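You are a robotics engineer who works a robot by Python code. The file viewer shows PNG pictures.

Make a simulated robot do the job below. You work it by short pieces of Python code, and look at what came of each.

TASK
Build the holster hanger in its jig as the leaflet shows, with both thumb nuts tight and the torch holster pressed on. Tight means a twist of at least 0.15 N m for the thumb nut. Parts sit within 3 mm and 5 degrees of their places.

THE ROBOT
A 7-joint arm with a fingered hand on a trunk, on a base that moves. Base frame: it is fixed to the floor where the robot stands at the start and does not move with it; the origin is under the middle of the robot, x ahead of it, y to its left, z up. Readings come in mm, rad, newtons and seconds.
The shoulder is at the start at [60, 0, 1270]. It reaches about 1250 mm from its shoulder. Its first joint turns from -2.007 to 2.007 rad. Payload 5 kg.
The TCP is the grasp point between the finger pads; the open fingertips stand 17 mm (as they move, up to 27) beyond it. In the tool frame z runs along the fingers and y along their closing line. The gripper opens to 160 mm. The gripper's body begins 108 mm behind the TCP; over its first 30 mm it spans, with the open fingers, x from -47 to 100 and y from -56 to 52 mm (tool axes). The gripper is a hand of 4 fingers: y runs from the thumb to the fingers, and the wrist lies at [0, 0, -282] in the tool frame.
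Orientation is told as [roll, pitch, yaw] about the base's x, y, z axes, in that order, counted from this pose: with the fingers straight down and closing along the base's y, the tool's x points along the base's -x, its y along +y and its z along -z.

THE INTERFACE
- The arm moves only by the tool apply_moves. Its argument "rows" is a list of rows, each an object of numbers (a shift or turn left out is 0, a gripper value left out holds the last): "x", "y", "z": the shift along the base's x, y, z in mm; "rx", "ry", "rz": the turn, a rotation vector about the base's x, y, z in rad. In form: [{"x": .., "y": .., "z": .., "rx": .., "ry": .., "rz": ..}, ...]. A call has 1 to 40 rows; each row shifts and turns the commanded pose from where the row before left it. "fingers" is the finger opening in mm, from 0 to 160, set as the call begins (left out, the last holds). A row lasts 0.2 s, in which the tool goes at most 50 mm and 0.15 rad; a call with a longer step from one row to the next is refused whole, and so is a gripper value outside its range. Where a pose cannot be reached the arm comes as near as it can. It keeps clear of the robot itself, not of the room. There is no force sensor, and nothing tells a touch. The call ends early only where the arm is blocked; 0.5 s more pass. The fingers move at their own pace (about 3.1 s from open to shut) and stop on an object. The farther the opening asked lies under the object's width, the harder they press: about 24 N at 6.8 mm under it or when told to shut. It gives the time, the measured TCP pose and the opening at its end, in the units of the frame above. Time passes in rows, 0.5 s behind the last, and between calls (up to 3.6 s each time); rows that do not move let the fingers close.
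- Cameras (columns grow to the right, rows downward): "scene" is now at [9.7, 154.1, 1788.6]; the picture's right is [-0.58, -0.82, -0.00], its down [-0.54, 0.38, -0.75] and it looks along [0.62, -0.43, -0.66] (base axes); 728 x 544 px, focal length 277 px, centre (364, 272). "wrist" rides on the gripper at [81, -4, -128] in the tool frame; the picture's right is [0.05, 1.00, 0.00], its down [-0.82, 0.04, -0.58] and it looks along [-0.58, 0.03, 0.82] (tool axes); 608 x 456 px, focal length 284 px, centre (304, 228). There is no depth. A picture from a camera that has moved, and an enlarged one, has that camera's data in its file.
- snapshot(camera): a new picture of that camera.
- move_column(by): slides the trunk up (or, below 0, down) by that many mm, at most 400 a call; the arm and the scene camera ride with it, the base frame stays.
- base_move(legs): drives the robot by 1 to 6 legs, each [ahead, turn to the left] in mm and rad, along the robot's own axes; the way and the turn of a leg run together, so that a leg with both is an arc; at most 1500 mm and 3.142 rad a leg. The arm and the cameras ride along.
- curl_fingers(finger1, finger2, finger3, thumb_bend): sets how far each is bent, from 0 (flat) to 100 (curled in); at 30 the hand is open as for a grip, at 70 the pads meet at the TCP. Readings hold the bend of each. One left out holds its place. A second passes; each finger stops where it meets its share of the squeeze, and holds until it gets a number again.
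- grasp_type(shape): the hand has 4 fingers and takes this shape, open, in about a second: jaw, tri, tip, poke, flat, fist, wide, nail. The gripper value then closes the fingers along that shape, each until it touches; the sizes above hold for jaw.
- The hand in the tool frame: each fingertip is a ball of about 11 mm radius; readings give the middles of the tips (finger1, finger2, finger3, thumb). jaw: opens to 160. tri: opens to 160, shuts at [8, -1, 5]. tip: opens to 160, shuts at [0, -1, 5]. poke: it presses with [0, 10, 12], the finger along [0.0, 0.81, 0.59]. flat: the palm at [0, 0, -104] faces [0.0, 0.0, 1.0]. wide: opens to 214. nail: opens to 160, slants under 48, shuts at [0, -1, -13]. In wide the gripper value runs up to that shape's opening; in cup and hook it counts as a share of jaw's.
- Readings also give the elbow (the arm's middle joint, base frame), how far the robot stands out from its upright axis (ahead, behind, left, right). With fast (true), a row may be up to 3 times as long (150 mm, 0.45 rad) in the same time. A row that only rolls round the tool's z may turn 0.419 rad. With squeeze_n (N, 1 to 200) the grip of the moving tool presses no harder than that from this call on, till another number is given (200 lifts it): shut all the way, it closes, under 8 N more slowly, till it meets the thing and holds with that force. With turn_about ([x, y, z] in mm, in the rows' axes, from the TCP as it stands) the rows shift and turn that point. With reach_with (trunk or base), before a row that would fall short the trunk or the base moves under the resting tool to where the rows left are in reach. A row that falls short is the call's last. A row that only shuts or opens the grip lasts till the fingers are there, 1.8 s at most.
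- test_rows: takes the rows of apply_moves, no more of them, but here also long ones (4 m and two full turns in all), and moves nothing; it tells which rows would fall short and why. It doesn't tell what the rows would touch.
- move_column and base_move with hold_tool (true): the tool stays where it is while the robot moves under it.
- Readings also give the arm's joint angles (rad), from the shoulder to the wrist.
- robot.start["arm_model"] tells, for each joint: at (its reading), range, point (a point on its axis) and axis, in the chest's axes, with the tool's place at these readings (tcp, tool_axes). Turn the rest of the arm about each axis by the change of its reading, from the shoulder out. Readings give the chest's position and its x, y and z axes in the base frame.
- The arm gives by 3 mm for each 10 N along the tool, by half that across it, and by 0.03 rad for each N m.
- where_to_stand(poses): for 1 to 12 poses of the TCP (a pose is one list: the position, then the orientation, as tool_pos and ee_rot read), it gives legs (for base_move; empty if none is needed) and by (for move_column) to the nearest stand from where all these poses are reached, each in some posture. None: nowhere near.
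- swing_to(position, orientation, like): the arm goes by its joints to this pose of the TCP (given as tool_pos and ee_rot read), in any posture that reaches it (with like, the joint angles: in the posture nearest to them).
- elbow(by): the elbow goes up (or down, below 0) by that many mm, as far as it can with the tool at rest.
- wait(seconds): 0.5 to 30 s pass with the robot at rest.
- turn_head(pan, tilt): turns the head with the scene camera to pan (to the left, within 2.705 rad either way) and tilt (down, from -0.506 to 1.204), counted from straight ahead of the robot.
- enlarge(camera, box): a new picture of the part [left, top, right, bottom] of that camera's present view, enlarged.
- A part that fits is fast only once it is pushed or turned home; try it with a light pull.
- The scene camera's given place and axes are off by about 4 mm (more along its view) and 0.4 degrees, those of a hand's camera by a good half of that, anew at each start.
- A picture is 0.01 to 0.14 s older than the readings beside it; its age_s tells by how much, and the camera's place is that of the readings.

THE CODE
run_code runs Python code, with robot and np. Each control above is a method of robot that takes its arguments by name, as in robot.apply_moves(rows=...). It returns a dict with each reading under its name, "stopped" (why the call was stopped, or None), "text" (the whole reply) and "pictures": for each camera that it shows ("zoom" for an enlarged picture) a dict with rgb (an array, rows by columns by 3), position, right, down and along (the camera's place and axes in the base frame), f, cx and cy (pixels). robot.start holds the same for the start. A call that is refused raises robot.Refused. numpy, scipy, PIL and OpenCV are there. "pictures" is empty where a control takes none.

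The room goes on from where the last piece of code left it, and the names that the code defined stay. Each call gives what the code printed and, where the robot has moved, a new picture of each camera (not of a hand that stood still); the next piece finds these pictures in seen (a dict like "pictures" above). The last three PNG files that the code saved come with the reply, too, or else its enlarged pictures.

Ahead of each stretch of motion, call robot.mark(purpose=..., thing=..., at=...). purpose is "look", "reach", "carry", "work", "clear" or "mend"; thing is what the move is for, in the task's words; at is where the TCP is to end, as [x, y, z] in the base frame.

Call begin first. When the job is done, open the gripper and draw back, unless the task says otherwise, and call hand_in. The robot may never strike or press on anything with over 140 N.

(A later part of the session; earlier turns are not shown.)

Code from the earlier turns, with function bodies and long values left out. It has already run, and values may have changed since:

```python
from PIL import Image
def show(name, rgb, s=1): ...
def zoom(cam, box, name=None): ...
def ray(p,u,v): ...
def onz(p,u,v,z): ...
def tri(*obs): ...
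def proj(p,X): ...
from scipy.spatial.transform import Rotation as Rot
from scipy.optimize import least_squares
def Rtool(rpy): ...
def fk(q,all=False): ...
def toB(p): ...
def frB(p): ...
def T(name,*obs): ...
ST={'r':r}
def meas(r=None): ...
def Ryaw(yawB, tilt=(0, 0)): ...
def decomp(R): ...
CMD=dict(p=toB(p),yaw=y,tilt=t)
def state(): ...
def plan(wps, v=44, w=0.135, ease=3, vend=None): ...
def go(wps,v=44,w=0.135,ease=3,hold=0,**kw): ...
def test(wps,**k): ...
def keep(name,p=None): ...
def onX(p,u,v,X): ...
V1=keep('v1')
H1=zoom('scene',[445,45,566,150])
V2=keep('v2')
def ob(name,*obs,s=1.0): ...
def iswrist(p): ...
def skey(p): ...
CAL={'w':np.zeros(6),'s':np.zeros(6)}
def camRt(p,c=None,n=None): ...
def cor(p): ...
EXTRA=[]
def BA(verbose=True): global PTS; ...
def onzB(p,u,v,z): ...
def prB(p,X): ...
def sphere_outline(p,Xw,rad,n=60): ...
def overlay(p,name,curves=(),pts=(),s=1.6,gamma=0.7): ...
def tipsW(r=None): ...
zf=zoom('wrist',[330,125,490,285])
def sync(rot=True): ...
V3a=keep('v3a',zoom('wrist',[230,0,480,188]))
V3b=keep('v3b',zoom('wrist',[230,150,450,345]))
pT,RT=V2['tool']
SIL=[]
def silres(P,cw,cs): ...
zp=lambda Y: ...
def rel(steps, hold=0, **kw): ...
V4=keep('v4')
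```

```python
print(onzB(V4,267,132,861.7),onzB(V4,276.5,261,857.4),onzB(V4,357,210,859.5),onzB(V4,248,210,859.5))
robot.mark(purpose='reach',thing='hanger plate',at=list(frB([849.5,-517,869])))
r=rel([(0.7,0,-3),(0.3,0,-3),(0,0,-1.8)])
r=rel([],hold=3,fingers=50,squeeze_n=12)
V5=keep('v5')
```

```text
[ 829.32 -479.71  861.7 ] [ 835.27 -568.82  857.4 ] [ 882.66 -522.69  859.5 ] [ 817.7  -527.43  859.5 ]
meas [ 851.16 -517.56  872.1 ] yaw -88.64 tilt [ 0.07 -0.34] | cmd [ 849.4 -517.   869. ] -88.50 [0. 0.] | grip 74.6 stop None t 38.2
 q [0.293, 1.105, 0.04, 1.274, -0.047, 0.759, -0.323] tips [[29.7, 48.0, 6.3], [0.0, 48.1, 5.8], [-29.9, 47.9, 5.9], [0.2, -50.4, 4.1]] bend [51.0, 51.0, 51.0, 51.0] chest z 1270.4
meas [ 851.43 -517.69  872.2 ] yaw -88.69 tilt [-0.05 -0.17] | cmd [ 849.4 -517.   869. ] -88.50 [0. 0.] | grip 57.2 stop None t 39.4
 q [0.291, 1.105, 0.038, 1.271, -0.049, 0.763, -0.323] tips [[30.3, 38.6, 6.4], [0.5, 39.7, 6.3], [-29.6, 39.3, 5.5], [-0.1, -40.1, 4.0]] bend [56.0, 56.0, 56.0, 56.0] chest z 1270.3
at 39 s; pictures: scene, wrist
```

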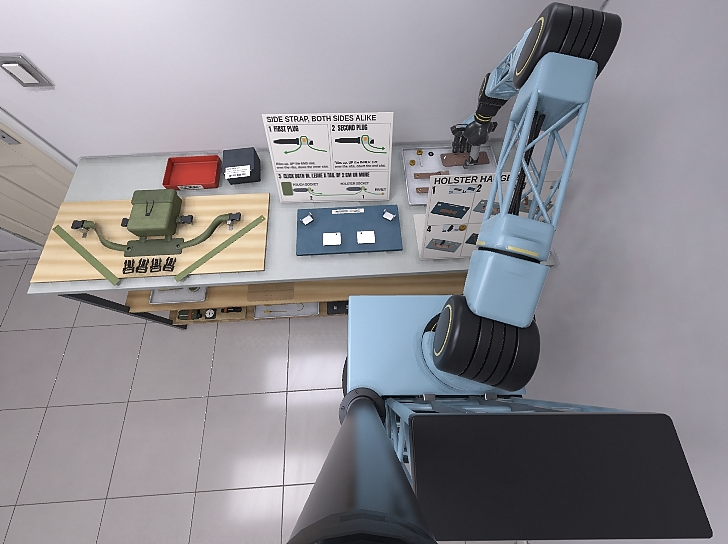

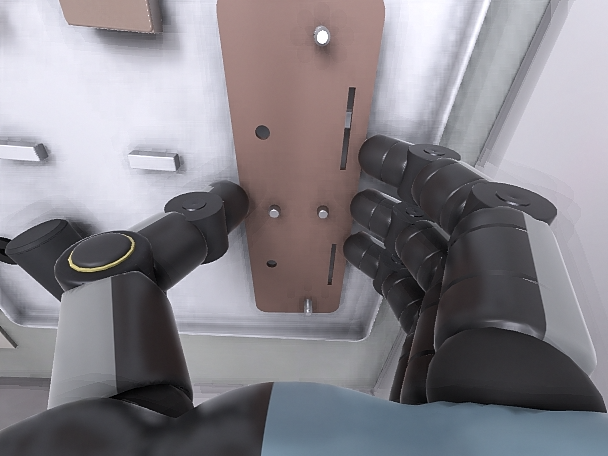

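```python
V5a=keep('v5a',zoom('wrist',[200,15,420,180])); V5b=keep('v5b',zoom('wrist',[200,160,420,325])); G5=zoom('scene',[425,105,510,175])
```

```text
at 39 s; pictures: 066_zoom.png, 067_zoom.png, 068_zoom.png
```

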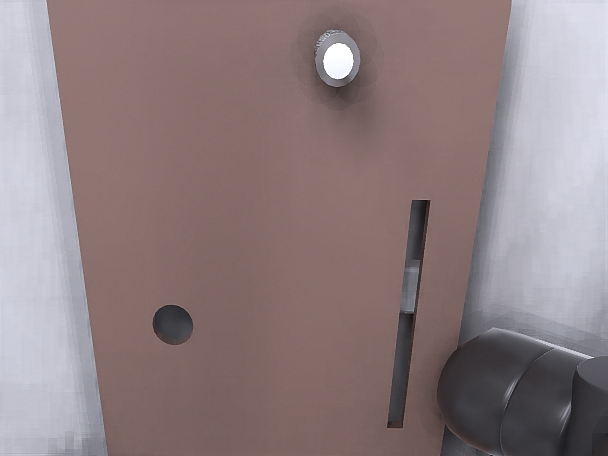

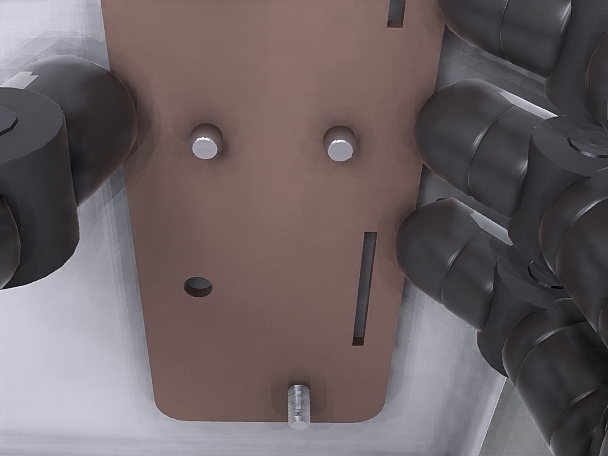

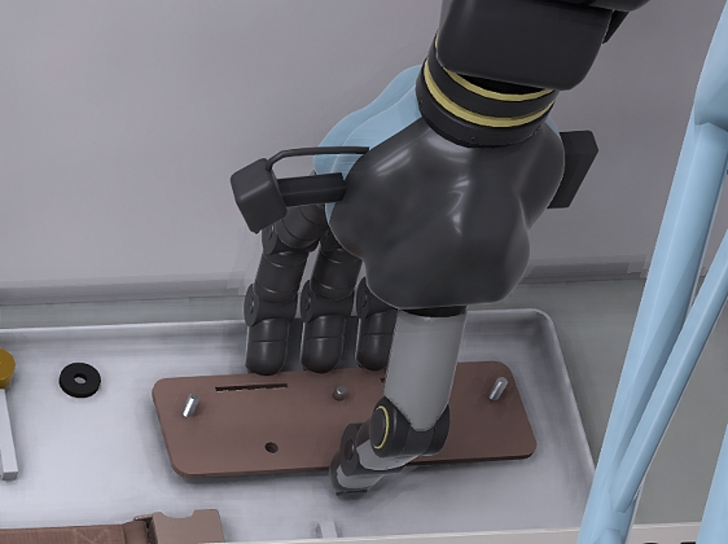

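```python
# plate model from the fit
hl,hr=PTS['t holeL'],PTS['t holeR'];eu=(hl-hr)/np.linalg.norm(hl-hr)
sm=(PTS['t slotL in']+PTS['t slotR in']+PTS['t slotL out']+PTS['t slotR out'])/4-(hl+hr)/2
ev=sm-eu*(sm@eu);ev/=np.linalg.norm(ev);ew=np.cross(ev,eu);o_=(hl+hr)/2+18*ev
for n in PTS:
    if n[:3] in('t h','t s'): d=PTS[n]-o_;print(n,np.array([d@ev,d@eu,d@ew]))
PM={'holeL':(-18,45,0),'holeR':(-18,-45,0),'sLo':(23,66,0),'sLi':(23,26,0),'sRi':(23,-26,0),'sRo':(23,-66,0),'snapF':(14,0,4),'snapN':(-14,0,4),'studL':(8,85,9.6),'studR':(8,-85,9.6)}
def pnp(model,obs,x0):
    def res(x):
        R=Rot.from_rotvec(x[3:]).as_matrix()
        return np.concatenate([prB(p,R@np.array(model[n],float)+x[:3])-[u,v] for n,p,u,v in obs])
    s=least_squares(res,x0,x_scale=[1,1,1,.01,.01,.01]);return s.x[:3],Rot.from_rotvec(s.x[3:]).as_matrix(),s.fun
t5,R5,e=pnp(PM,[('holeL',V5a,173,324.5),('sLo',V5a,421,200),('sLi',V5a,395,428),('holeR',V5b,198.5,287),('sRi',V5b,370.5,232),('sRo',V5b,358,345.5),('snapN',V5b,204.5,148),('snapF',V5b,340.5,150.5),('studL',V5a,338.5,61)],[850,-522,860,0,0,0])
print(t5,np.degrees(Rot.from_matrix(R5).as_rotvec()),e)
for t in tipsW(): print('tip in plate frame',R5.T@(toB(t)-t5),toB(t))
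```

```text
t holeL [-18.    45.09   0.  ]
t holeR [-18.   -45.09   0.  ]
t slotL in [23.27 26.04 -0.3 ]
t slotL out [23.06 66.04  0.07]
t slotR in [ 23.06 -26.11   0.3 ]
t slotR out [ 23.23 -66.1   -0.07]
t snap far [14.22 -0.31  3.61]
t snap near [-14.06  -0.08   4.26]
t studL top [ 8.24 85.05  9.37]
t studR base [  8.11 -84.14   1.1 ]
t studR top [  7.94 -85.08  10.77]
[ 851.11 -524.14  859.44] [ 2.78 -0.1   3.  ] [ 0.2   0.87  0.38  0.26 -0.26  0.46 -0.45  0.17  0.41 -0.23 -0.39  0.14
  0.68 -0.39 -0.24 -0.64 -0.37 -0.57]
tip in plate frame [40.18 35.83  4.6 ] [ 889.35 -486.52  865.89]
tip in plate frame [40.4   6.05  6.17] [ 891.13 -516.29  866.02]
tip in plate frame [ 39.11 -23.95   8.46] [ 891.42 -546.39  866.85]
tip in plate frame [-39.38   7.92   8.39] [ 811.36 -518.7   868.08]
at 39 s; pictures: none, as the robot has not moved
```

```python
def onTool(p,u,v,tool,axis,val):
    o,d=ray(cor(p),u,v);pT,RT=tool;o=RT.T@(o-pT);d=RT.T@d;return o+d*(val-o[axis])/d[axis]
for nm,(u,v),x in (('thumb nail',(391,511),5),('thumb nail2',(408,499),5),('thumb ball low',(380,503),0),('thumb joint2',(407,459),13),('thumb joint1',(458,402),15),('f1 nail',(167,401),35),('f1 low',(185,406),30),('f1 joint2',(172,347),42),('f1 joint1',(198,276),42)):
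    print(nm,onTool(H1,u,v,V1['tool'],0,x))
Image.fromarray((255*(H1['rgb'][300:540,140:460]/255.)**0.6).astype(np.uint8)).resize((1280,960),Image.LANCZOS).save('h.png')
G5b=zoom('scene',[450,135,490,175]);overlay(G5b,'g.png',[sphere_outline(G5b,t,rr) for t,rr in zip(tipsW(),(11,11,11,13))],s=1.3,gamma=0.6)
```

```text
thumb nail [  5.   -71.44  18.24]
thumb nail2 [  5.   -75.89   6.83]
thumb ball low [  0.   -62.46  22.25]
thumb joint2 [ 13.   -66.04 -17.52]
thumb joint1 [ 15.   -73.59 -58.26]
f1 nail [35.   65.01 18.11]
f1 low [30.   55.72 18.3 ]
f1 joint2 [ 42.    71.18 -16.19]
f1 joint1 [ 42.    72.22 -56.87]
at 39 s; pictures: h.png, g.png
```

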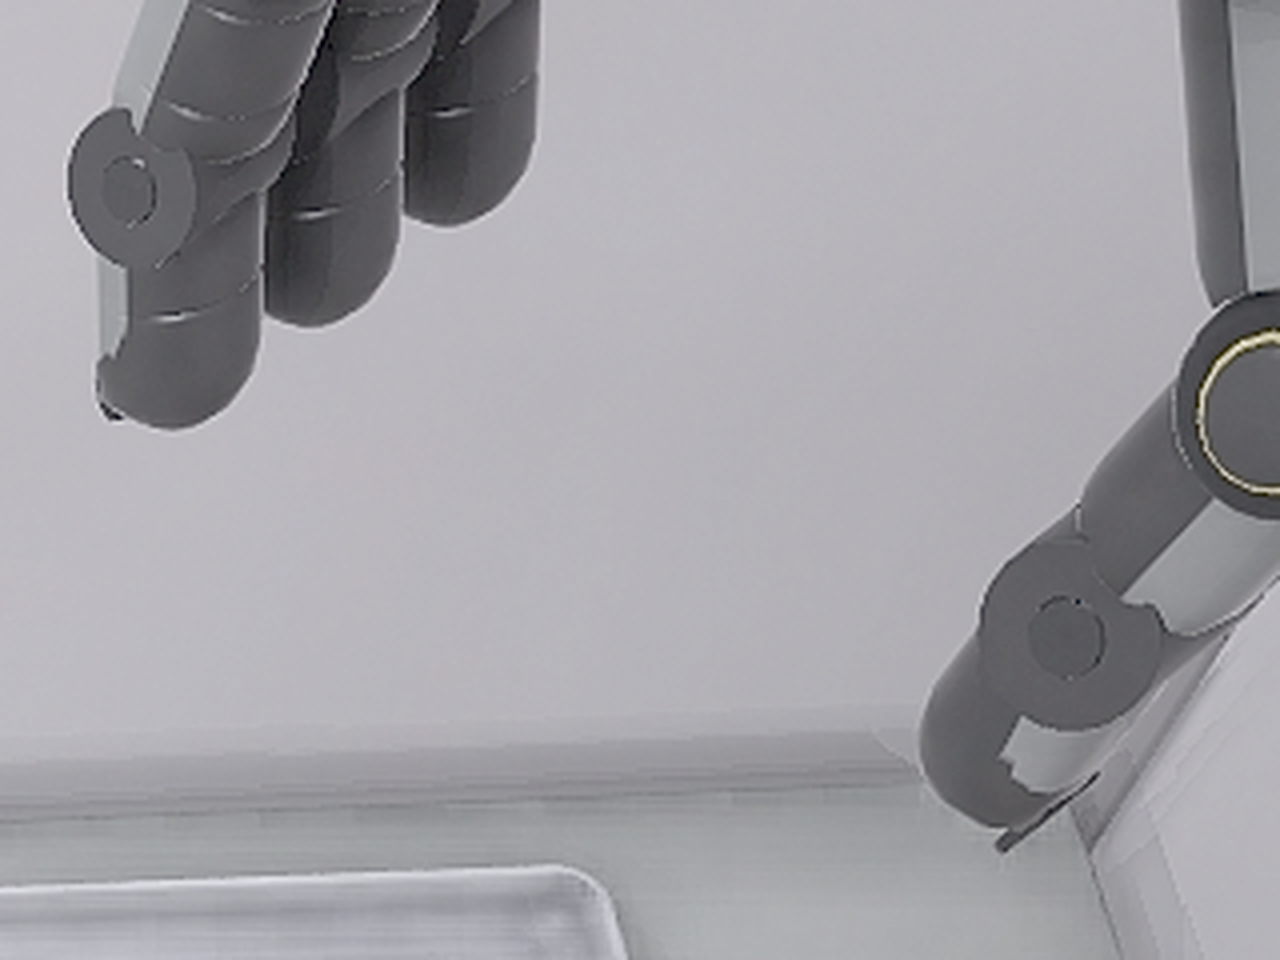

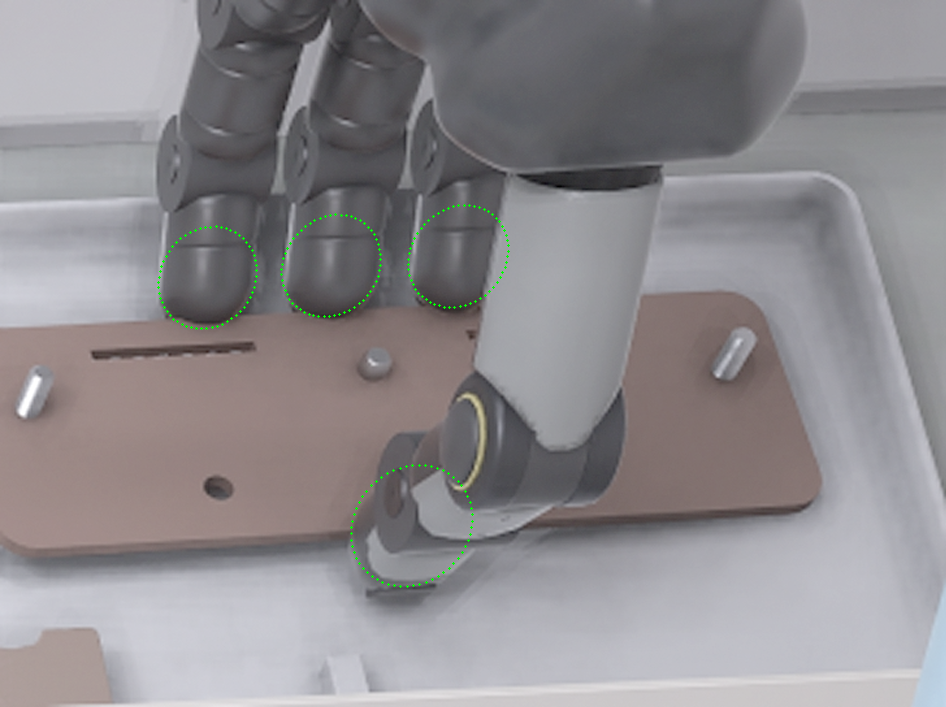

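```python
robot.mark(purpose='carry',thing='hanger plate',at=list(frB([502,-28,885])))
r=rel([(0,0,3),(0,0,3),(0,0,3),(0,0,3)],hold=2)
V6a=keep('v6a',zoom('wrist',[200,15,420,180])); V6b=keep('v6b',zoom('wrist',[200,160,420,325]))
```

```text
meas [ 849.78 -517.7   880.9 ] yaw -88.58 tilt [0.05 0.12] | cmd [ 849.4 -517.   881. ] -88.50 [0. 0.] | grip 49.3 stop None t 40.7
 q [0.291, 1.093, 0.038, 1.274, -0.049, 0.778, -0.323] tips [[29.5, 35.6, 7.3], [0.7, 34.3, 6.1], [-29.7, 35.8, 5.9], [-0.7, -36.9, 3.8]] bend [58.0, 58.0, 58.0, 58.0] chest z 1270.3
at 41 s; pictures: scene, wrist, 071_zoom.png, 072_zoom.png
```

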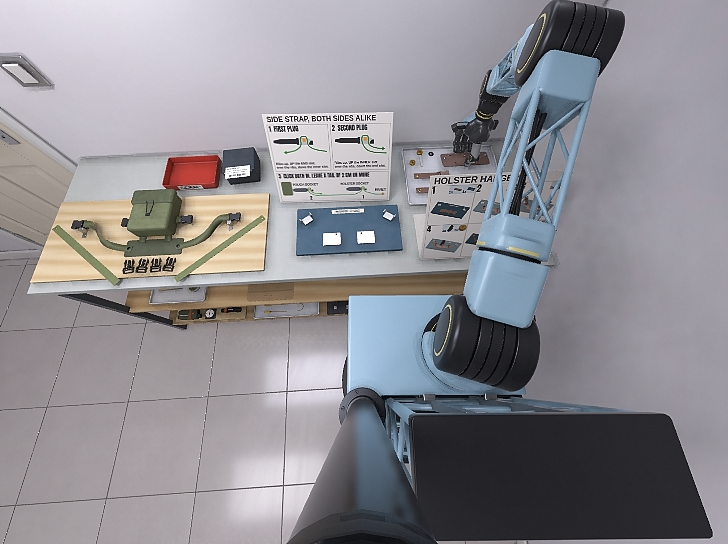

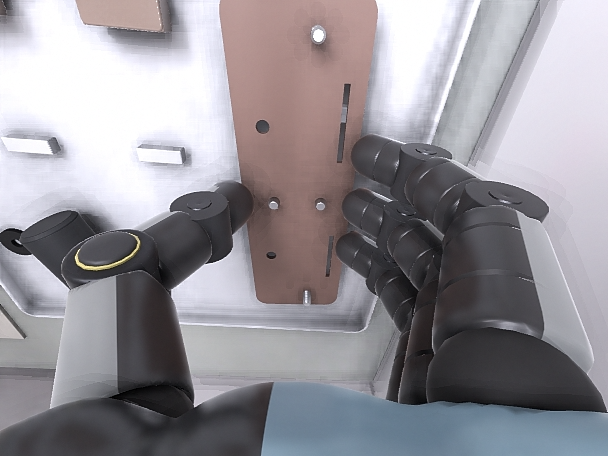

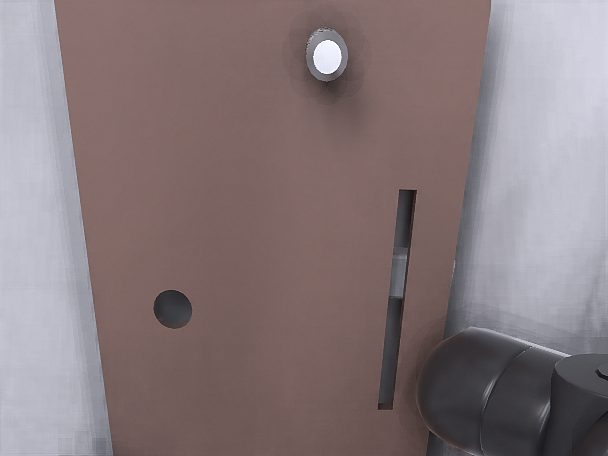

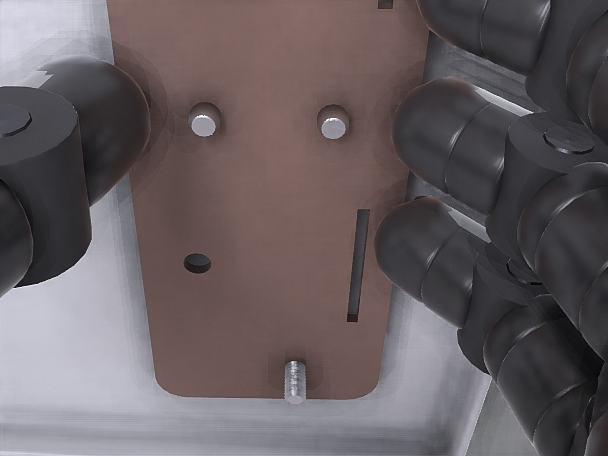

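```python
t6,R6,e=pnp(PM,[('holeL',V6a,173,309),('sLo',V6a,408,190),('sLi',V6a,385,409.5),('holeR',V6b,197.5,263.5),('sRi',V6b,363.5,209.5),('sRo',V6b,352,321.5),('snapN',V6b,203.5,125.5),('snapF',V6b,333,128),('studL',V6a,327.5,57)],[850,-522,860,0,0,0])
print(t6,np.degrees(Rot.from_matrix(R6).as_rotvec()),e)
for u in (27,57,87): print(u,t6+R6@[0,u,0],t6+R6@[32.5,u,0],t6+R6@[-32.5,u,0])
V6=keep('v6')
print('buckle corner',onzB(V6,166,28,862),onzB(V6,77,18,862),'rib end',onzB(V6a,455,268,858.5))
```

```text
[ 849.33 -523.76  857.97] [ 2.89 -0.08  2.86] [ 0.02  0.76  0.19 -0.06 -0.12  0.35 -0.33 -0.12  0.18 -0.48 -0.29  0.47
  0.19 -0.33  0.29 -0.34 -0.17 -0.23]
27 [ 847.98 -496.83  859.33] [ 880.44 -495.2   859.42] [ 815.52 -498.45  859.24]
57 [ 846.48 -466.9   860.84] [ 878.94 -465.28  860.93] [ 814.02 -468.52  860.76]
87 [ 844.98 -436.98  862.35] [ 877.44 -435.35  862.44] [ 812.52 -438.6   862.27]
buckle corner [ 789.33 -441.22  862.  ] [ 753.36 -440.41  862.  ] rib end [ 879.94 -469.2   858.5 ]
at 41 s; pictures: none, as the robot has not moved
```

```python
robot.mark(purpose='mend',thing='hanger plate (grip anew at its raised end)',at=list(frB([846.5,-466,872])))
r=rel([(0,0,3),(0,0,3),(0,4,1),(-1,14,0,0.4),(-1.2,18,-1,0.5),(-0.9,11,-4,0.5),(0,4.5,-5),(0,0,-4),(0,0,-2.6)],fingers=78)
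r=rel([],hold=4,fingers=45,squeeze_n=16)
V7a=keep('v7a',zoom('wrist',[200,100,420,265])); V7b=keep('v7b',zoom('wrist',[220,240,400,375]))
```

```text
meas [ 846.05 -464.67  871.9 ] yaw -86.98 tilt [ 0.07 -0.17] | cmd [ 846.3 -465.5  871.4] -87.10 [0. 0.] | grip 76.5 stop None t 43.0
 q [0.234, 1.073, 0.04, 1.342, -0.052, 0.724, -0.286] tips [[30.2, 48.8, 6.0], [0.3, 48.7, 5.7], [-29.8, 49.0, 5.7], [0.4, -50.7, 3.8]] bend [51.0, 51.0, 51.0, 51.0] chest z 1270.4
meas [ 846.13 -465.7   873.  ] yaw -86.97 tilt [-0.01  0.17] | cmd [ 846.3 -465.5  871.4] -87.10 [0. 0.] | grip 56.6 stop None t 44.6
 q [0.234, 1.075, 0.04, 1.339, -0.052, 0.731, -0.286] tips [[29.2, 38.4, 6.6], [0.0, 38.8, 6.3], [-30.0, 38.7, 6.0], [-0.1, -40.7, 4.6]] bend [56.0, 56.0, 56.0, 56.0] chest z 1270.3
at 45 s; pictures: scene, wrist, 077_zoom.png, 078_zoom.png
```

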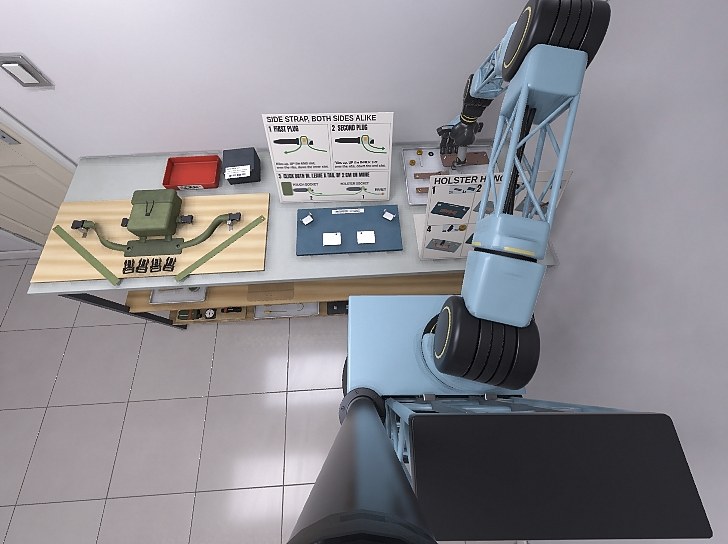

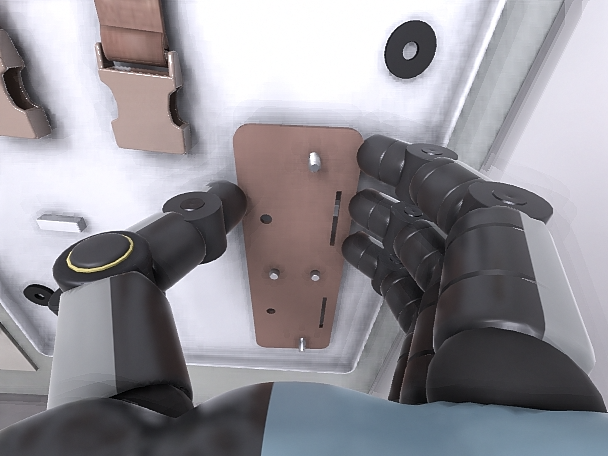

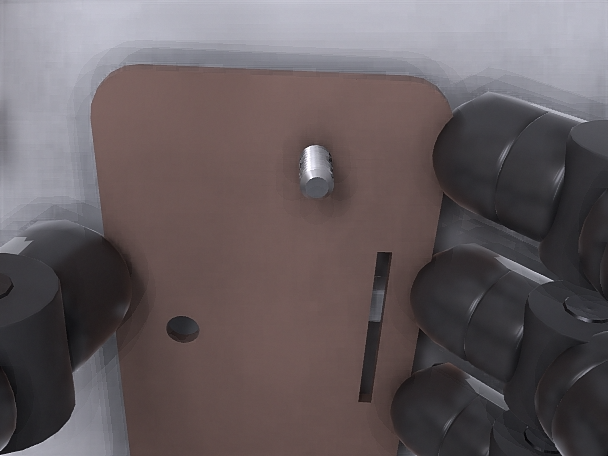

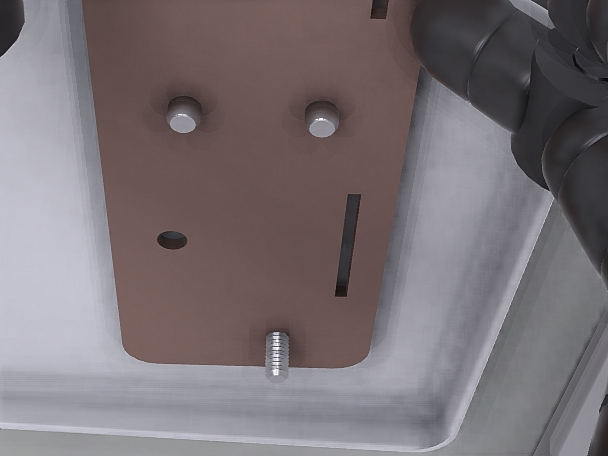

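```python
t7,R7,e=pnp(PM,[('holeL',V7a,183,329.5),('sLo',V7a,384.5,252),('sLi',V7a,365,402),('holeR',V7b,172,240.5),('sRi',V7b,354,194.5),('sRo',V7b,341,296),('snapN',V7b,182,123),('snapF',V7b,322,127.5),('studL',V7a,317,187.5)],[850,-522,860,0,0,0])
print(t7,np.degrees(Rot.from_matrix(R7).as_rotvec()),e)
for t in tipsW(): print('tip in plate frame',R7.T@(toB(t)-t7),toB(t))
G7=zoom('scene',[430,135,480,175]);overlay(G7,'g.png',[],s=1.5,gamma=0.6)
za=zoom('wrist',[335,125,435,225]);overlay(za,'g2.png',[sphere_outline(za,t,11) for t in tipsW()[:3]],s=1.5,gamma=0.55)
zb_=zoom('wrist',[170,165,270,240]);overlay(zb_,'g3.png',[sphere_outline(zb_,tipsW()[3],13)],s=1.5,gamma=0.55)
```

```text
[ 849.2  -523.87  860.35] [ 2.97 -0.13  3.49] [-0.08  1.33  0.2   1.59 -0.61  1.08  0.18 -0.31  0.15 -0.55 -0.69 -0.17
  1.11  0.11 -0.18 -0.1  -0.23 -2.5 ]
tip in plate frame [39.12 87.32  1.27] [ 882.92 -434.51  866.28]
tip in plate frame [39.28 58.17  3.08] [ 884.86 -463.65  866.58]
tip in plate frame [38.94 28.23  4.93] [ 886.35 -493.61  866.88]
tip in plate frame [-40.2   58.83   5.29] [ 805.48 -467.95  868.52]
at 45 s; pictures: g.png, g2.png, g3.png
```

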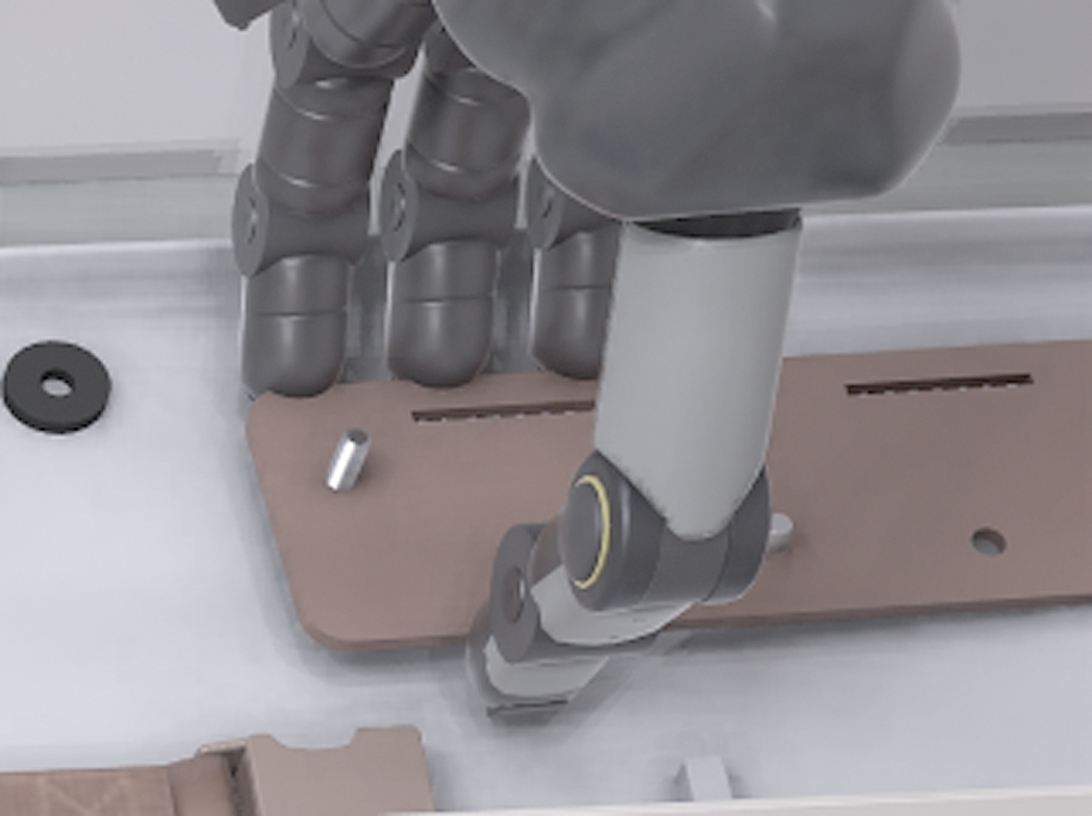

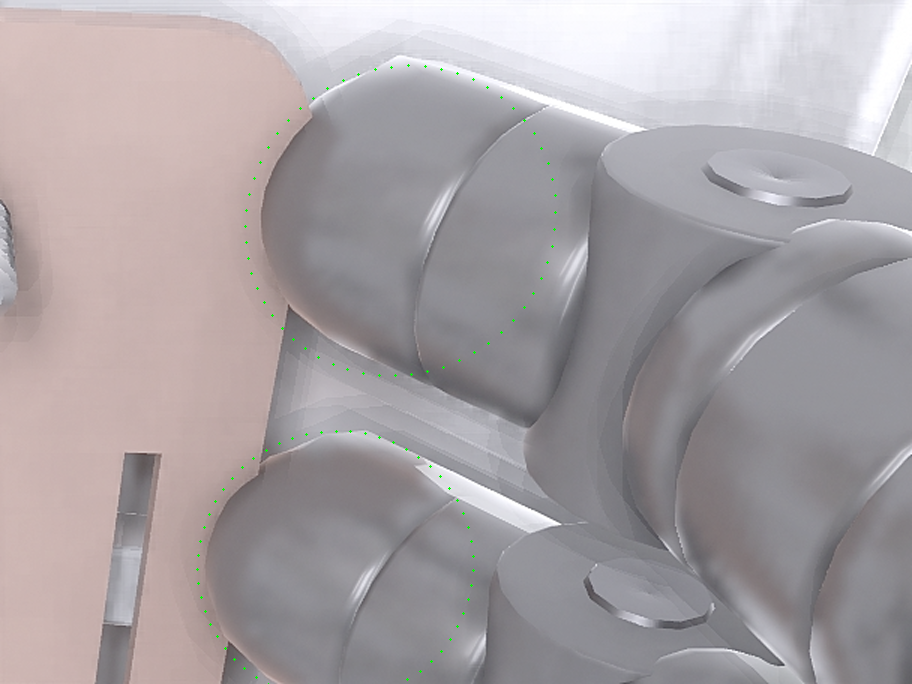

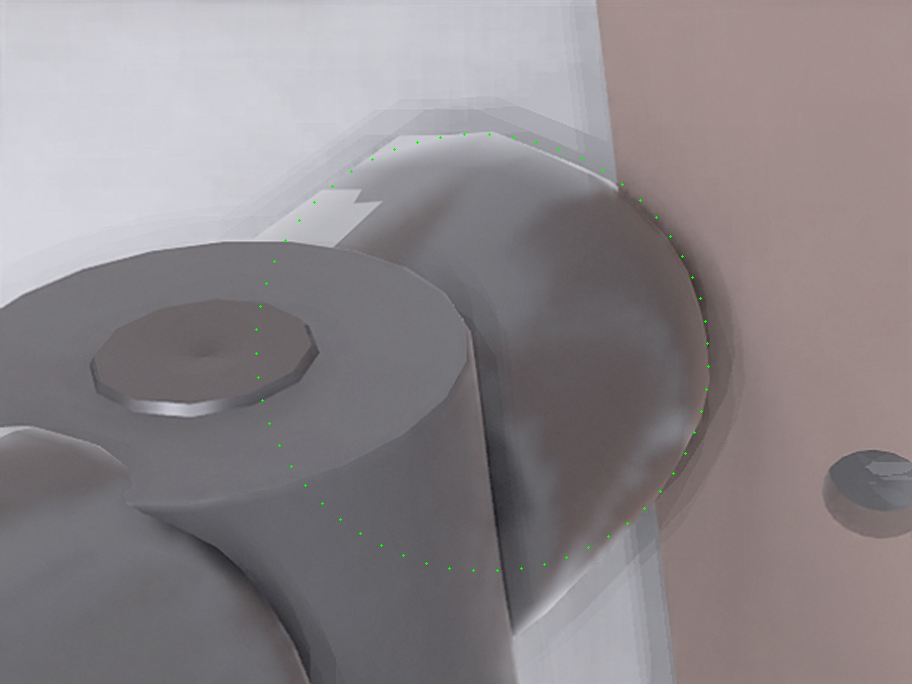

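```python
robot.mark(purpose='carry',thing='hanger plate',at=list(frB([502,-85,885])))
r=rel([(0,0,2),(0,0,3),(0,0,3),(0,0,4)],hold=2)
V8a=keep('v8a',zoom('wrist',[200,100,420,265])); V8b=keep('v8b',zoom('wrist',[220,240,400,375])); G8=zoom('scene',[425,125,505,185])
```

```text
meas [ 845.79 -464.77  883.6 ] yaw -86.97 tilt [0.11 0.18] | cmd [ 846.3 -465.5  883.4] -87.10 [0. 0.] | grip 45.2 stop None t 46.3
 q [0.236, 1.059, 0.04, 1.346, -0.052, 0.74, -0.288] tips [[30.4, 32.5, 5.5], [0.1, 32.8, 6.2], [-30.1, 32.6, 6.4], [-0.6, -34.7, 4.1]] bend [59.0, 59.0, 59.0, 59.0] chest z 1270.3
at 46 s; pictures: scene, wrist, 084_zoom.png, 085_zoom.png, 086_zoom.png
```

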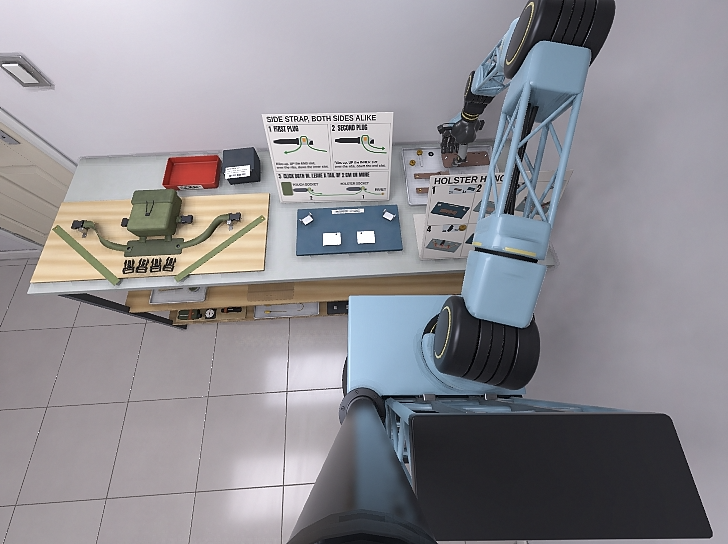

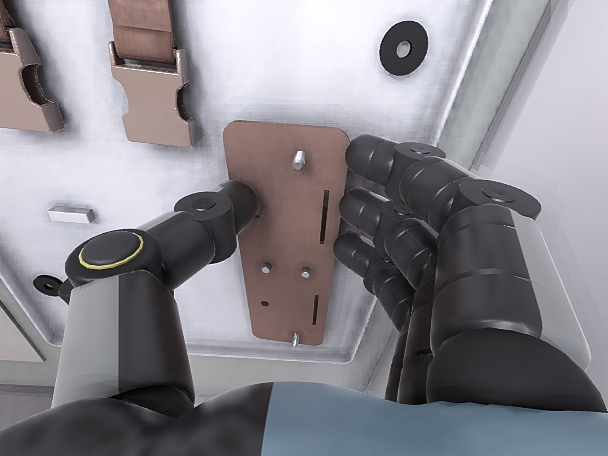

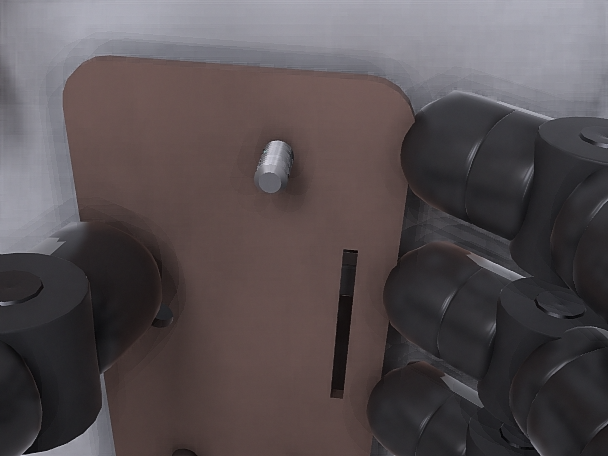

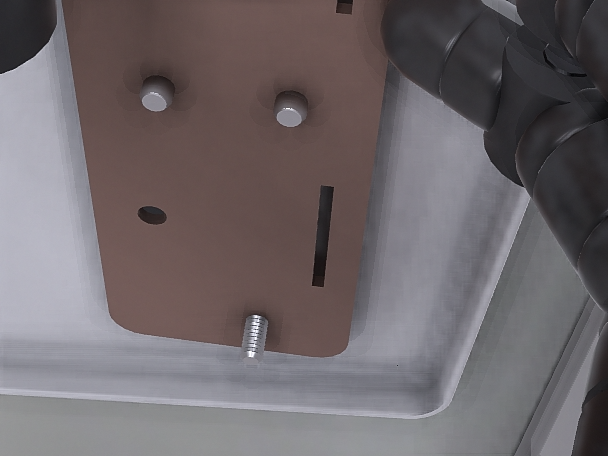

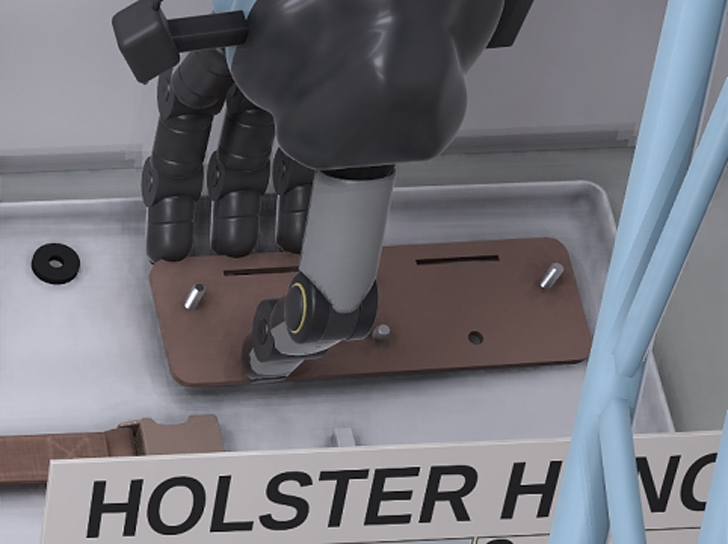

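```python
t8,R8,e=pnp(PM,[('sLo',V8a,351,250),('sLi',V8a,337,398),('holeR',V8b,152,215),('sRi',V8b,327.5,186.5),('sRo',V8b,318,286.5),('snapN',V8b,154,102),('snapF',V8b,289,117),('studL',V8a,270,182)],[850,-522,860,0,0,0])
print(t8,np.degrees(Rot.from_matrix(R8).as_rotvec()),e)
for t in tipsW(): print('tip in plate frame',R8.T@(toB(t)-t8),toB(t))
for c in ((32.5,90),(-32.5,90),(32.5,-90),(-32.5,-90),(-32.5,55)): print(c,t8+R8@[c[0],c[1],0])
G8b=zoom('scene',[442,148,472,172]);overlay(G8b,'g.png',[],s=1.3,gamma=0.6)
```

```text
[ 841.91 -524.63  865.64] [ 4.32 -6.81  3.76] [-0.74  1.4  -0.68  1.18  0.24  0.31 -0.13 -0.41 -0.02 -0.84  0.44  0.13
  0.23  0.4   0.53 -1.91]
tip in plate frame [41.49 89.95  1.02] [ 876.62 -432.69  878.06]
tip in plate frame [41.44 59.67  2.44] [ 878.52 -462.93  877.3 ]
tip in plate frame [40.95 29.54  4.4 ] [ 879.91 -493.1   877.04]
tip in plate frame [-25.29  60.29  12.85] [ 811.16 -467.19  879.6 ]
(32.5, 90) [ 867.83 -433.1   875.97]
(-32.5, 90) [ 803.43 -437.06  868.12]
(32.5, -90) [ 880.39 -612.2   863.16]
(-32.5, -90) [ 815.99 -616.16  855.31]
(-32.5, 55) [ 805.87 -471.88  865.63]
at 46 s; pictures: g.png
```

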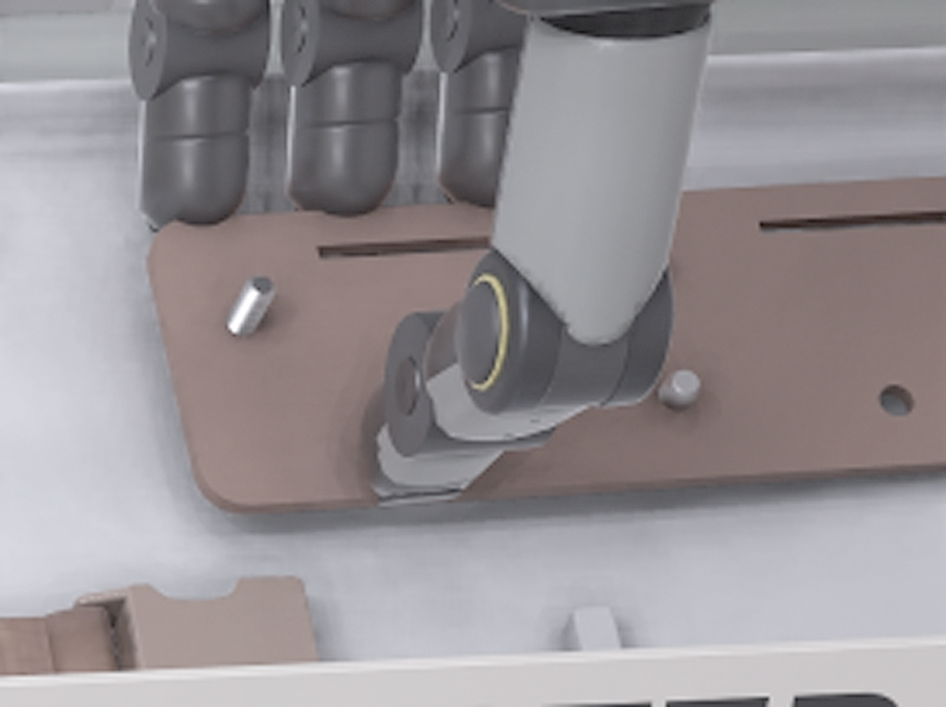

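```python
robot.mark(purpose='mend',thing='hanger plate (grip anew at its middle with the nails)',at=list(frB([843,-524,875])))
r=rel([(0,0,-3),(0,0,-3),(0,0,-1.5)])
r=rel([(0,0,0),(0,0,0),(0,0,1)],fingers=74)
r=go([(843.5,-523,880,-86.5,2.8,0)],v=22,ease=2)
V9a=keep('v9a',zoom('wrist',[200,15,420,180])); V9b=keep('v9b',zoom('wrist',[200,160,420,325]))
```

```text
meas [ 848.07 -466.03  879.9 ] yaw -86.97 tilt [-0.01  0.11] | cmd [ 846.3 -465.5  875.9] -87.10 [0. 0.] | grip 44.3 stop None t 47.4
 q [0.234, 1.066, 0.04, 1.342, -0.052, 0.735, -0.286] tips [[30.1, 32.7, 6.9], [0.1, 31.7, 6.1], [-30.1, 32.6, 6.4], [-0.6, -34.7, 4.1]] bend [59.0, 59.0, 59.0, 59.0] chest z 1270.4
meas [ 846.44 -465.51  876.6 ] yaw -86.97 tilt [0.11 0.18] | cmd [ 846.3 -465.5  876.9] -87.10 [0. 0.] | grip 73.6 stop None t 49.5
 q [0.234, 1.068, 0.04, 1.344, -0.052, 0.735, -0.286] tips [[29.8, 48.4, 6.8], [0.4, 48.1, 6.3], [-30.3, 47.3, 6.9], [-0.1, -49.9, 3.8]] bend [51.0, 51.0, 52.0, 51.0] chest z 1270.3
meas [ 843.87 -522.7   880.5 ] yaw -86.34 tilt [2.63 0.17] | cmd [ 843.5 -523.   880. ] -86.50 [2.8 0. ] | grip 73.9 stop None t 50.6
 q [0.339, 1.096, 0.079, 1.272, -0.04, 0.792, -0.394] tips [[29.8, 48.4, 6.8], [0.4, 48.1, 6.3], [-30.3, 47.3, 6.9], [-0.1, -49.9, 3.8]] bend [51.0, 51.0, 52.0, 52.0] chest z 1270.3
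at 51 s; pictures: scene, wrist, 092_zoom.png, 093_zoom.png
```

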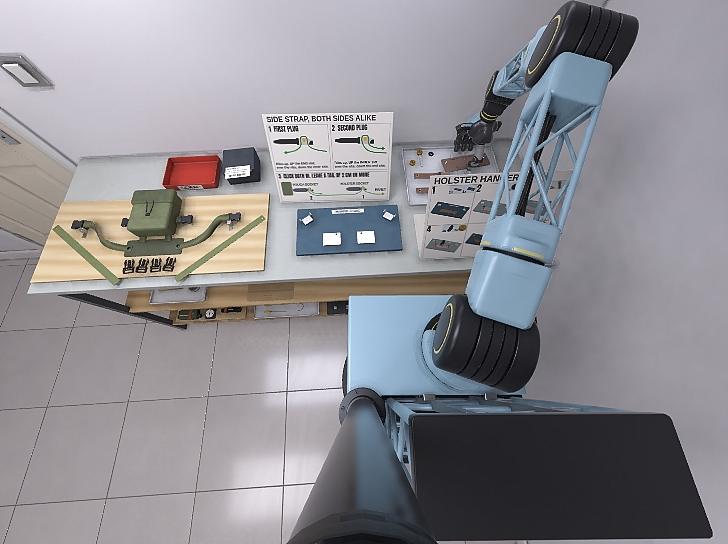

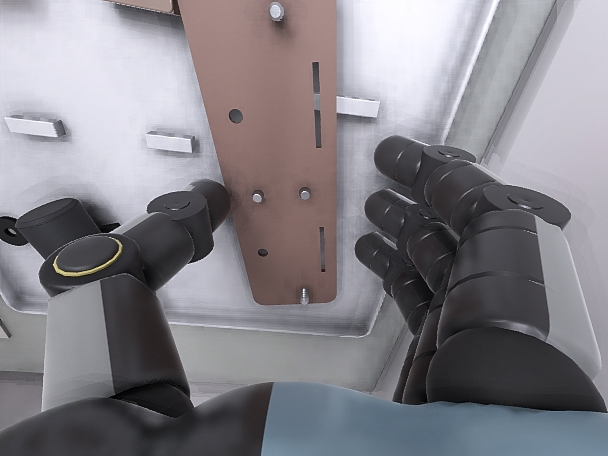

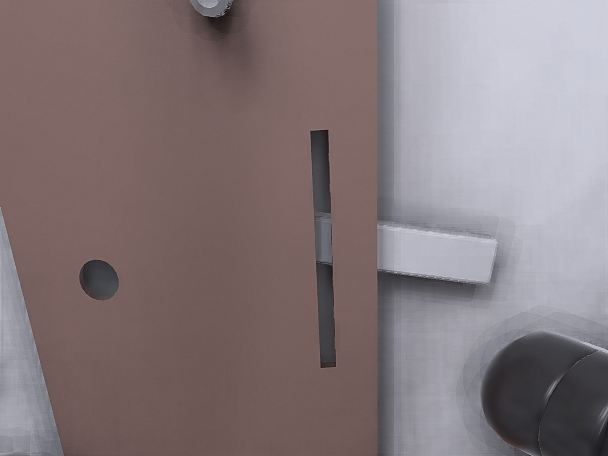

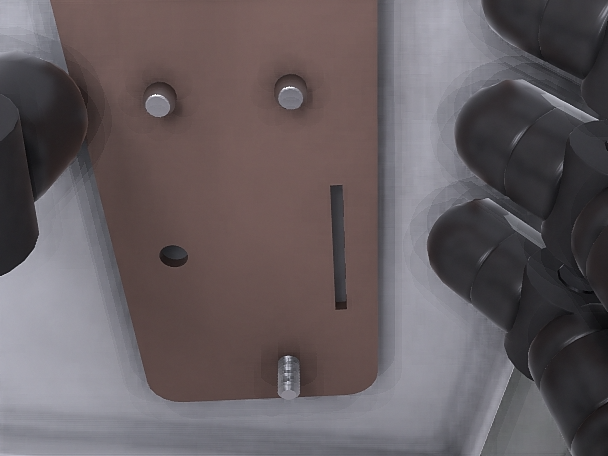

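```python
PM['studL']=(8,85,11);PM['studR']=(8,-85,11)
t9,R9,e=pnp(PM,[('holeL',V9a,99,280),('sLo',V9a,319,130),('sLi',V9a,328,367),('holeR',V9b,174,256),('sRi',V9b,336.5,185),('sRo',V9b,341,309),('snapN',V9b,159,106),('snapF',V9b,291,98)],[850,-522,860,0,0,0])
print(t9,np.degrees(Rot.from_matrix(R9).as_rotvec()),e)
for t in tipsW(): print('tip in plate frame',R9.T@(toB(t)-t9),toB(t))
for c in ((32.5,90),(-32.5,90),(32.5,-90),(-32.5,-90),(-32.5,0),(32.5,0)): print(c,t9+R9@[c[0],c[1],0])
V9=keep('v9')
print('rib b',onzB(V9,194,138,858.5),onzB(V9,192,151,858.5),'long rib end',onzB(V9a,496,240,858.5),onzB(V9a,488,283,858.5))
G9=zoom('scene',[410,125,510,200])
```

```text
[ 832.36 -522.74  859.88] [ 2.86 -0.24 10.18] [-0.11  0.56  0.27  0.04  0.34  0.46 -0.09  0.3   0.17 -0.15  0.41  0.06
 -0.81 -0.68 -0.19 -0.67]
tip in plate frame [62.96 23.1  13.54] [ 890.26 -489.59  875.08]
tip in plate frame [59.33 -6.08 14.16] [ 891.83 -518.94  874.23]
tip in plate frame [ 55.04 -36.49  13.68] [ 892.98 -549.57  872.21]
tip in plate frame [-38.09   4.58  16.95] [ 794.07 -525.81  876.7 ]
(32.5, 90) [ 848.45 -428.53  864.59]
(-32.5, 90) [ 784.47 -440.    864.03]
(32.5, -90) [ 880.25 -605.47  855.72]
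(-32.5, -90) [ 816.27 -616.94  855.16]
(-32.5, 0) [ 800.37 -528.47  859.6 ]
(32.5, 0) [ 864.35 -517.    860.15]
rib b [ 783.68 -495.86  858.5 ] [ 781.91 -503.12  858.5 ] long rib end [ 877.75 -467.6   858.5 ] [ 878.14 -475.03  858.5 ]
at 51 s; pictures: 096_zoom.png
```

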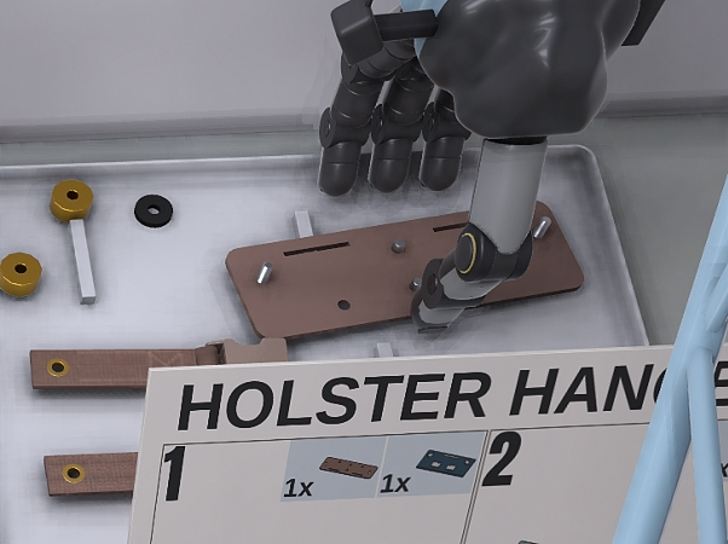

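```python
n=R9[:,2];tv=np.degrees(np.cross([0,0,1.],n))[:2];print(tv)
c=t9+R9@[0.5,-2,15.6];print(c)
sync()
r=go([(c[0]+1,c[1],c[2]+3,-80.3,tv[0],tv[1]),(c[0],c[1],c[2],-79.8,tv[0],tv[1])],v=8,w=0.05,ease=1,fingers=68)
r=rel([],hold=5,fingers=0,squeeze_n=12)
V10a=keep('v10a',zoom('wrist',[200,15,420,180])); V10b=keep('v10b',zoom('wrist',[200,160,420,325]))
G10=zoom('scene',[440,135,495,180])
```

```text
[2.87 0.02]
[ 833.21 -525.39  875.36]
meas [ 833.6  -525.71  874.5 ] yaw -79.77 tilt [ 2.93 -0.11] | cmd [ 833.21 -525.39  875.36] -79.80 [2.87 0.02] | grip 67.0 stop None t 51.7
 q [0.367, 1.091, 0.11, 1.302, -0.07, 0.77, -0.501] tips [[29.5, 44.7, 6.2], [0.2, 44.3, 6.6], [-30.2, 44.5, 6.2], [-0.3, -45.9, 3.8]] bend [53.0, 53.0, 53.0, 53.0] chest z 1270.3
meas [ 833.06 -525.68  877.8 ] yaw -79.83 tilt [ 2.84 -0.25] | cmd [ 833.21 -525.39  875.36] -79.80 [2.87 0.02] | grip 42.5 stop None t 53.9
 q [0.368, 1.087, 0.11, 1.306, -0.07, 0.768, -0.501] tips [[29.7, 31.3, 4.2], [-0.2, 31.4, 4.8], [-30.7, 30.3, 5.6], [-0.4, -30.8, 3.2]] bend [60.0, 60.0, 60.0, 60.0] chest z 1270.3
at 54 s; pictures: scene, wrist, 099_zoom.png, 100_zoom.png, 101_zoom.png
```

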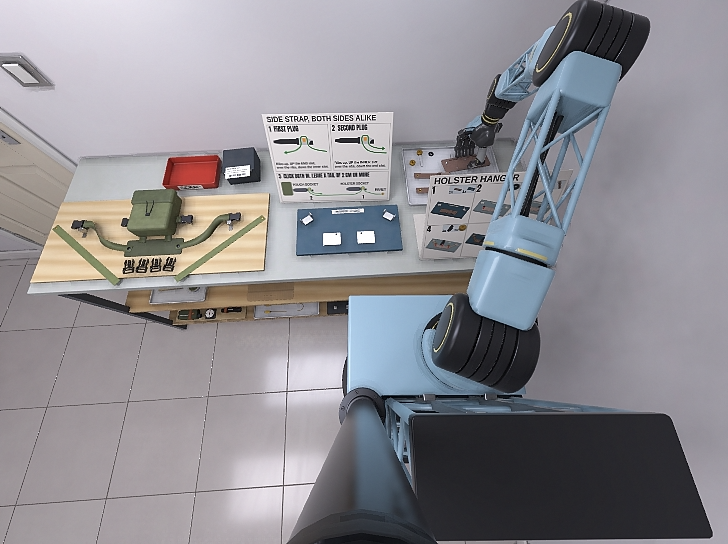

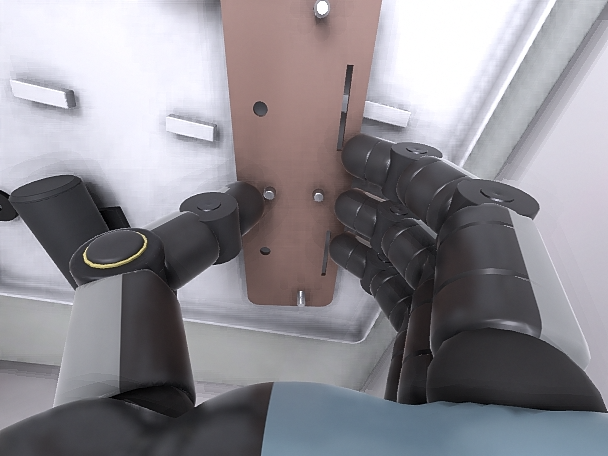

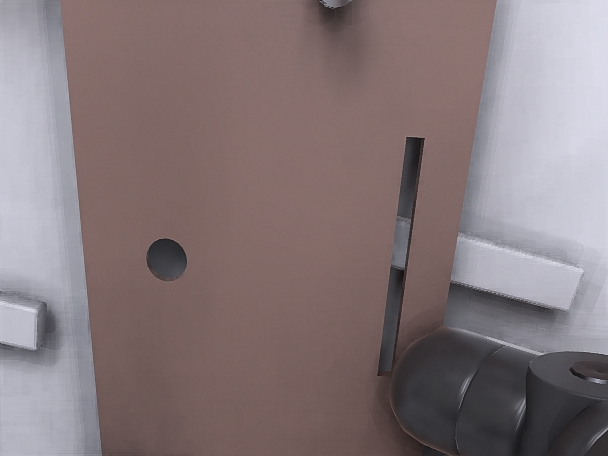

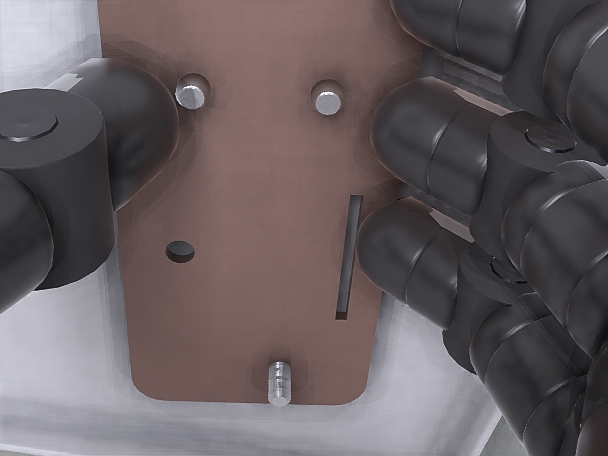

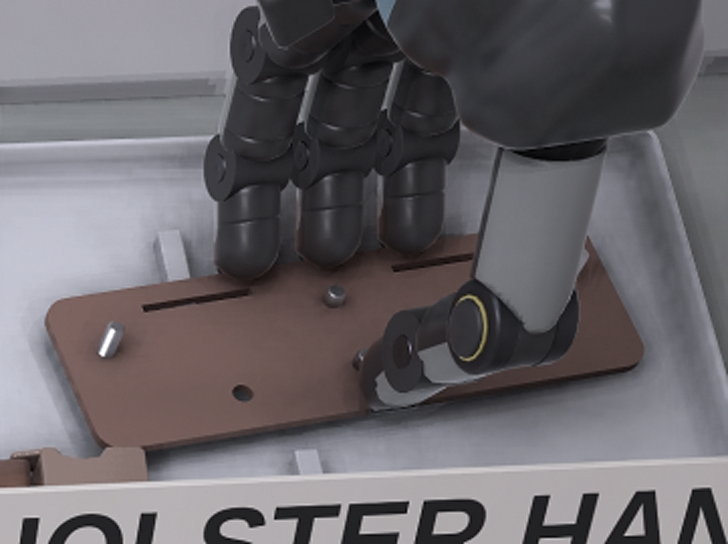

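```python
robot.mark(purpose='carry',thing='hanger plate',at=list(frB([502,-28,888])))
r=rel([(0,0,2),(0,0,3),(0.5,0,4),(1,0,5),(1,0,5)],hold=2)
V11a=keep('v11a',zoom('wrist',[200,15,420,180])); V11b=keep('v11b',zoom('wrist',[200,160,420,325]))
G11=zoom('scene',[440,132,495,177])
```

```text
meas [ 834.89 -525.53  893.9 ] yaw -79.89 tilt [ 3.   -0.16] | cmd [ 835.71 -525.39  894.36] -79.80 [2.87 0.02] | grip 41.1 stop None t 55.5
 q [0.367, 1.066, 0.11, 1.306, -0.07, 0.791, -0.499] tips [[30.4, 29.6, 5.4], [0.0, 29.8, 5.5], [-30.0, 29.9, 6.1], [-0.4, -30.8, 3.2]] bend [60.0, 61.0, 61.0, 60.0] chest z 1270.3
at 56 s; pictures: scene, wrist, 104_zoom.png, 105_zoom.png, 106_zoom.png
```

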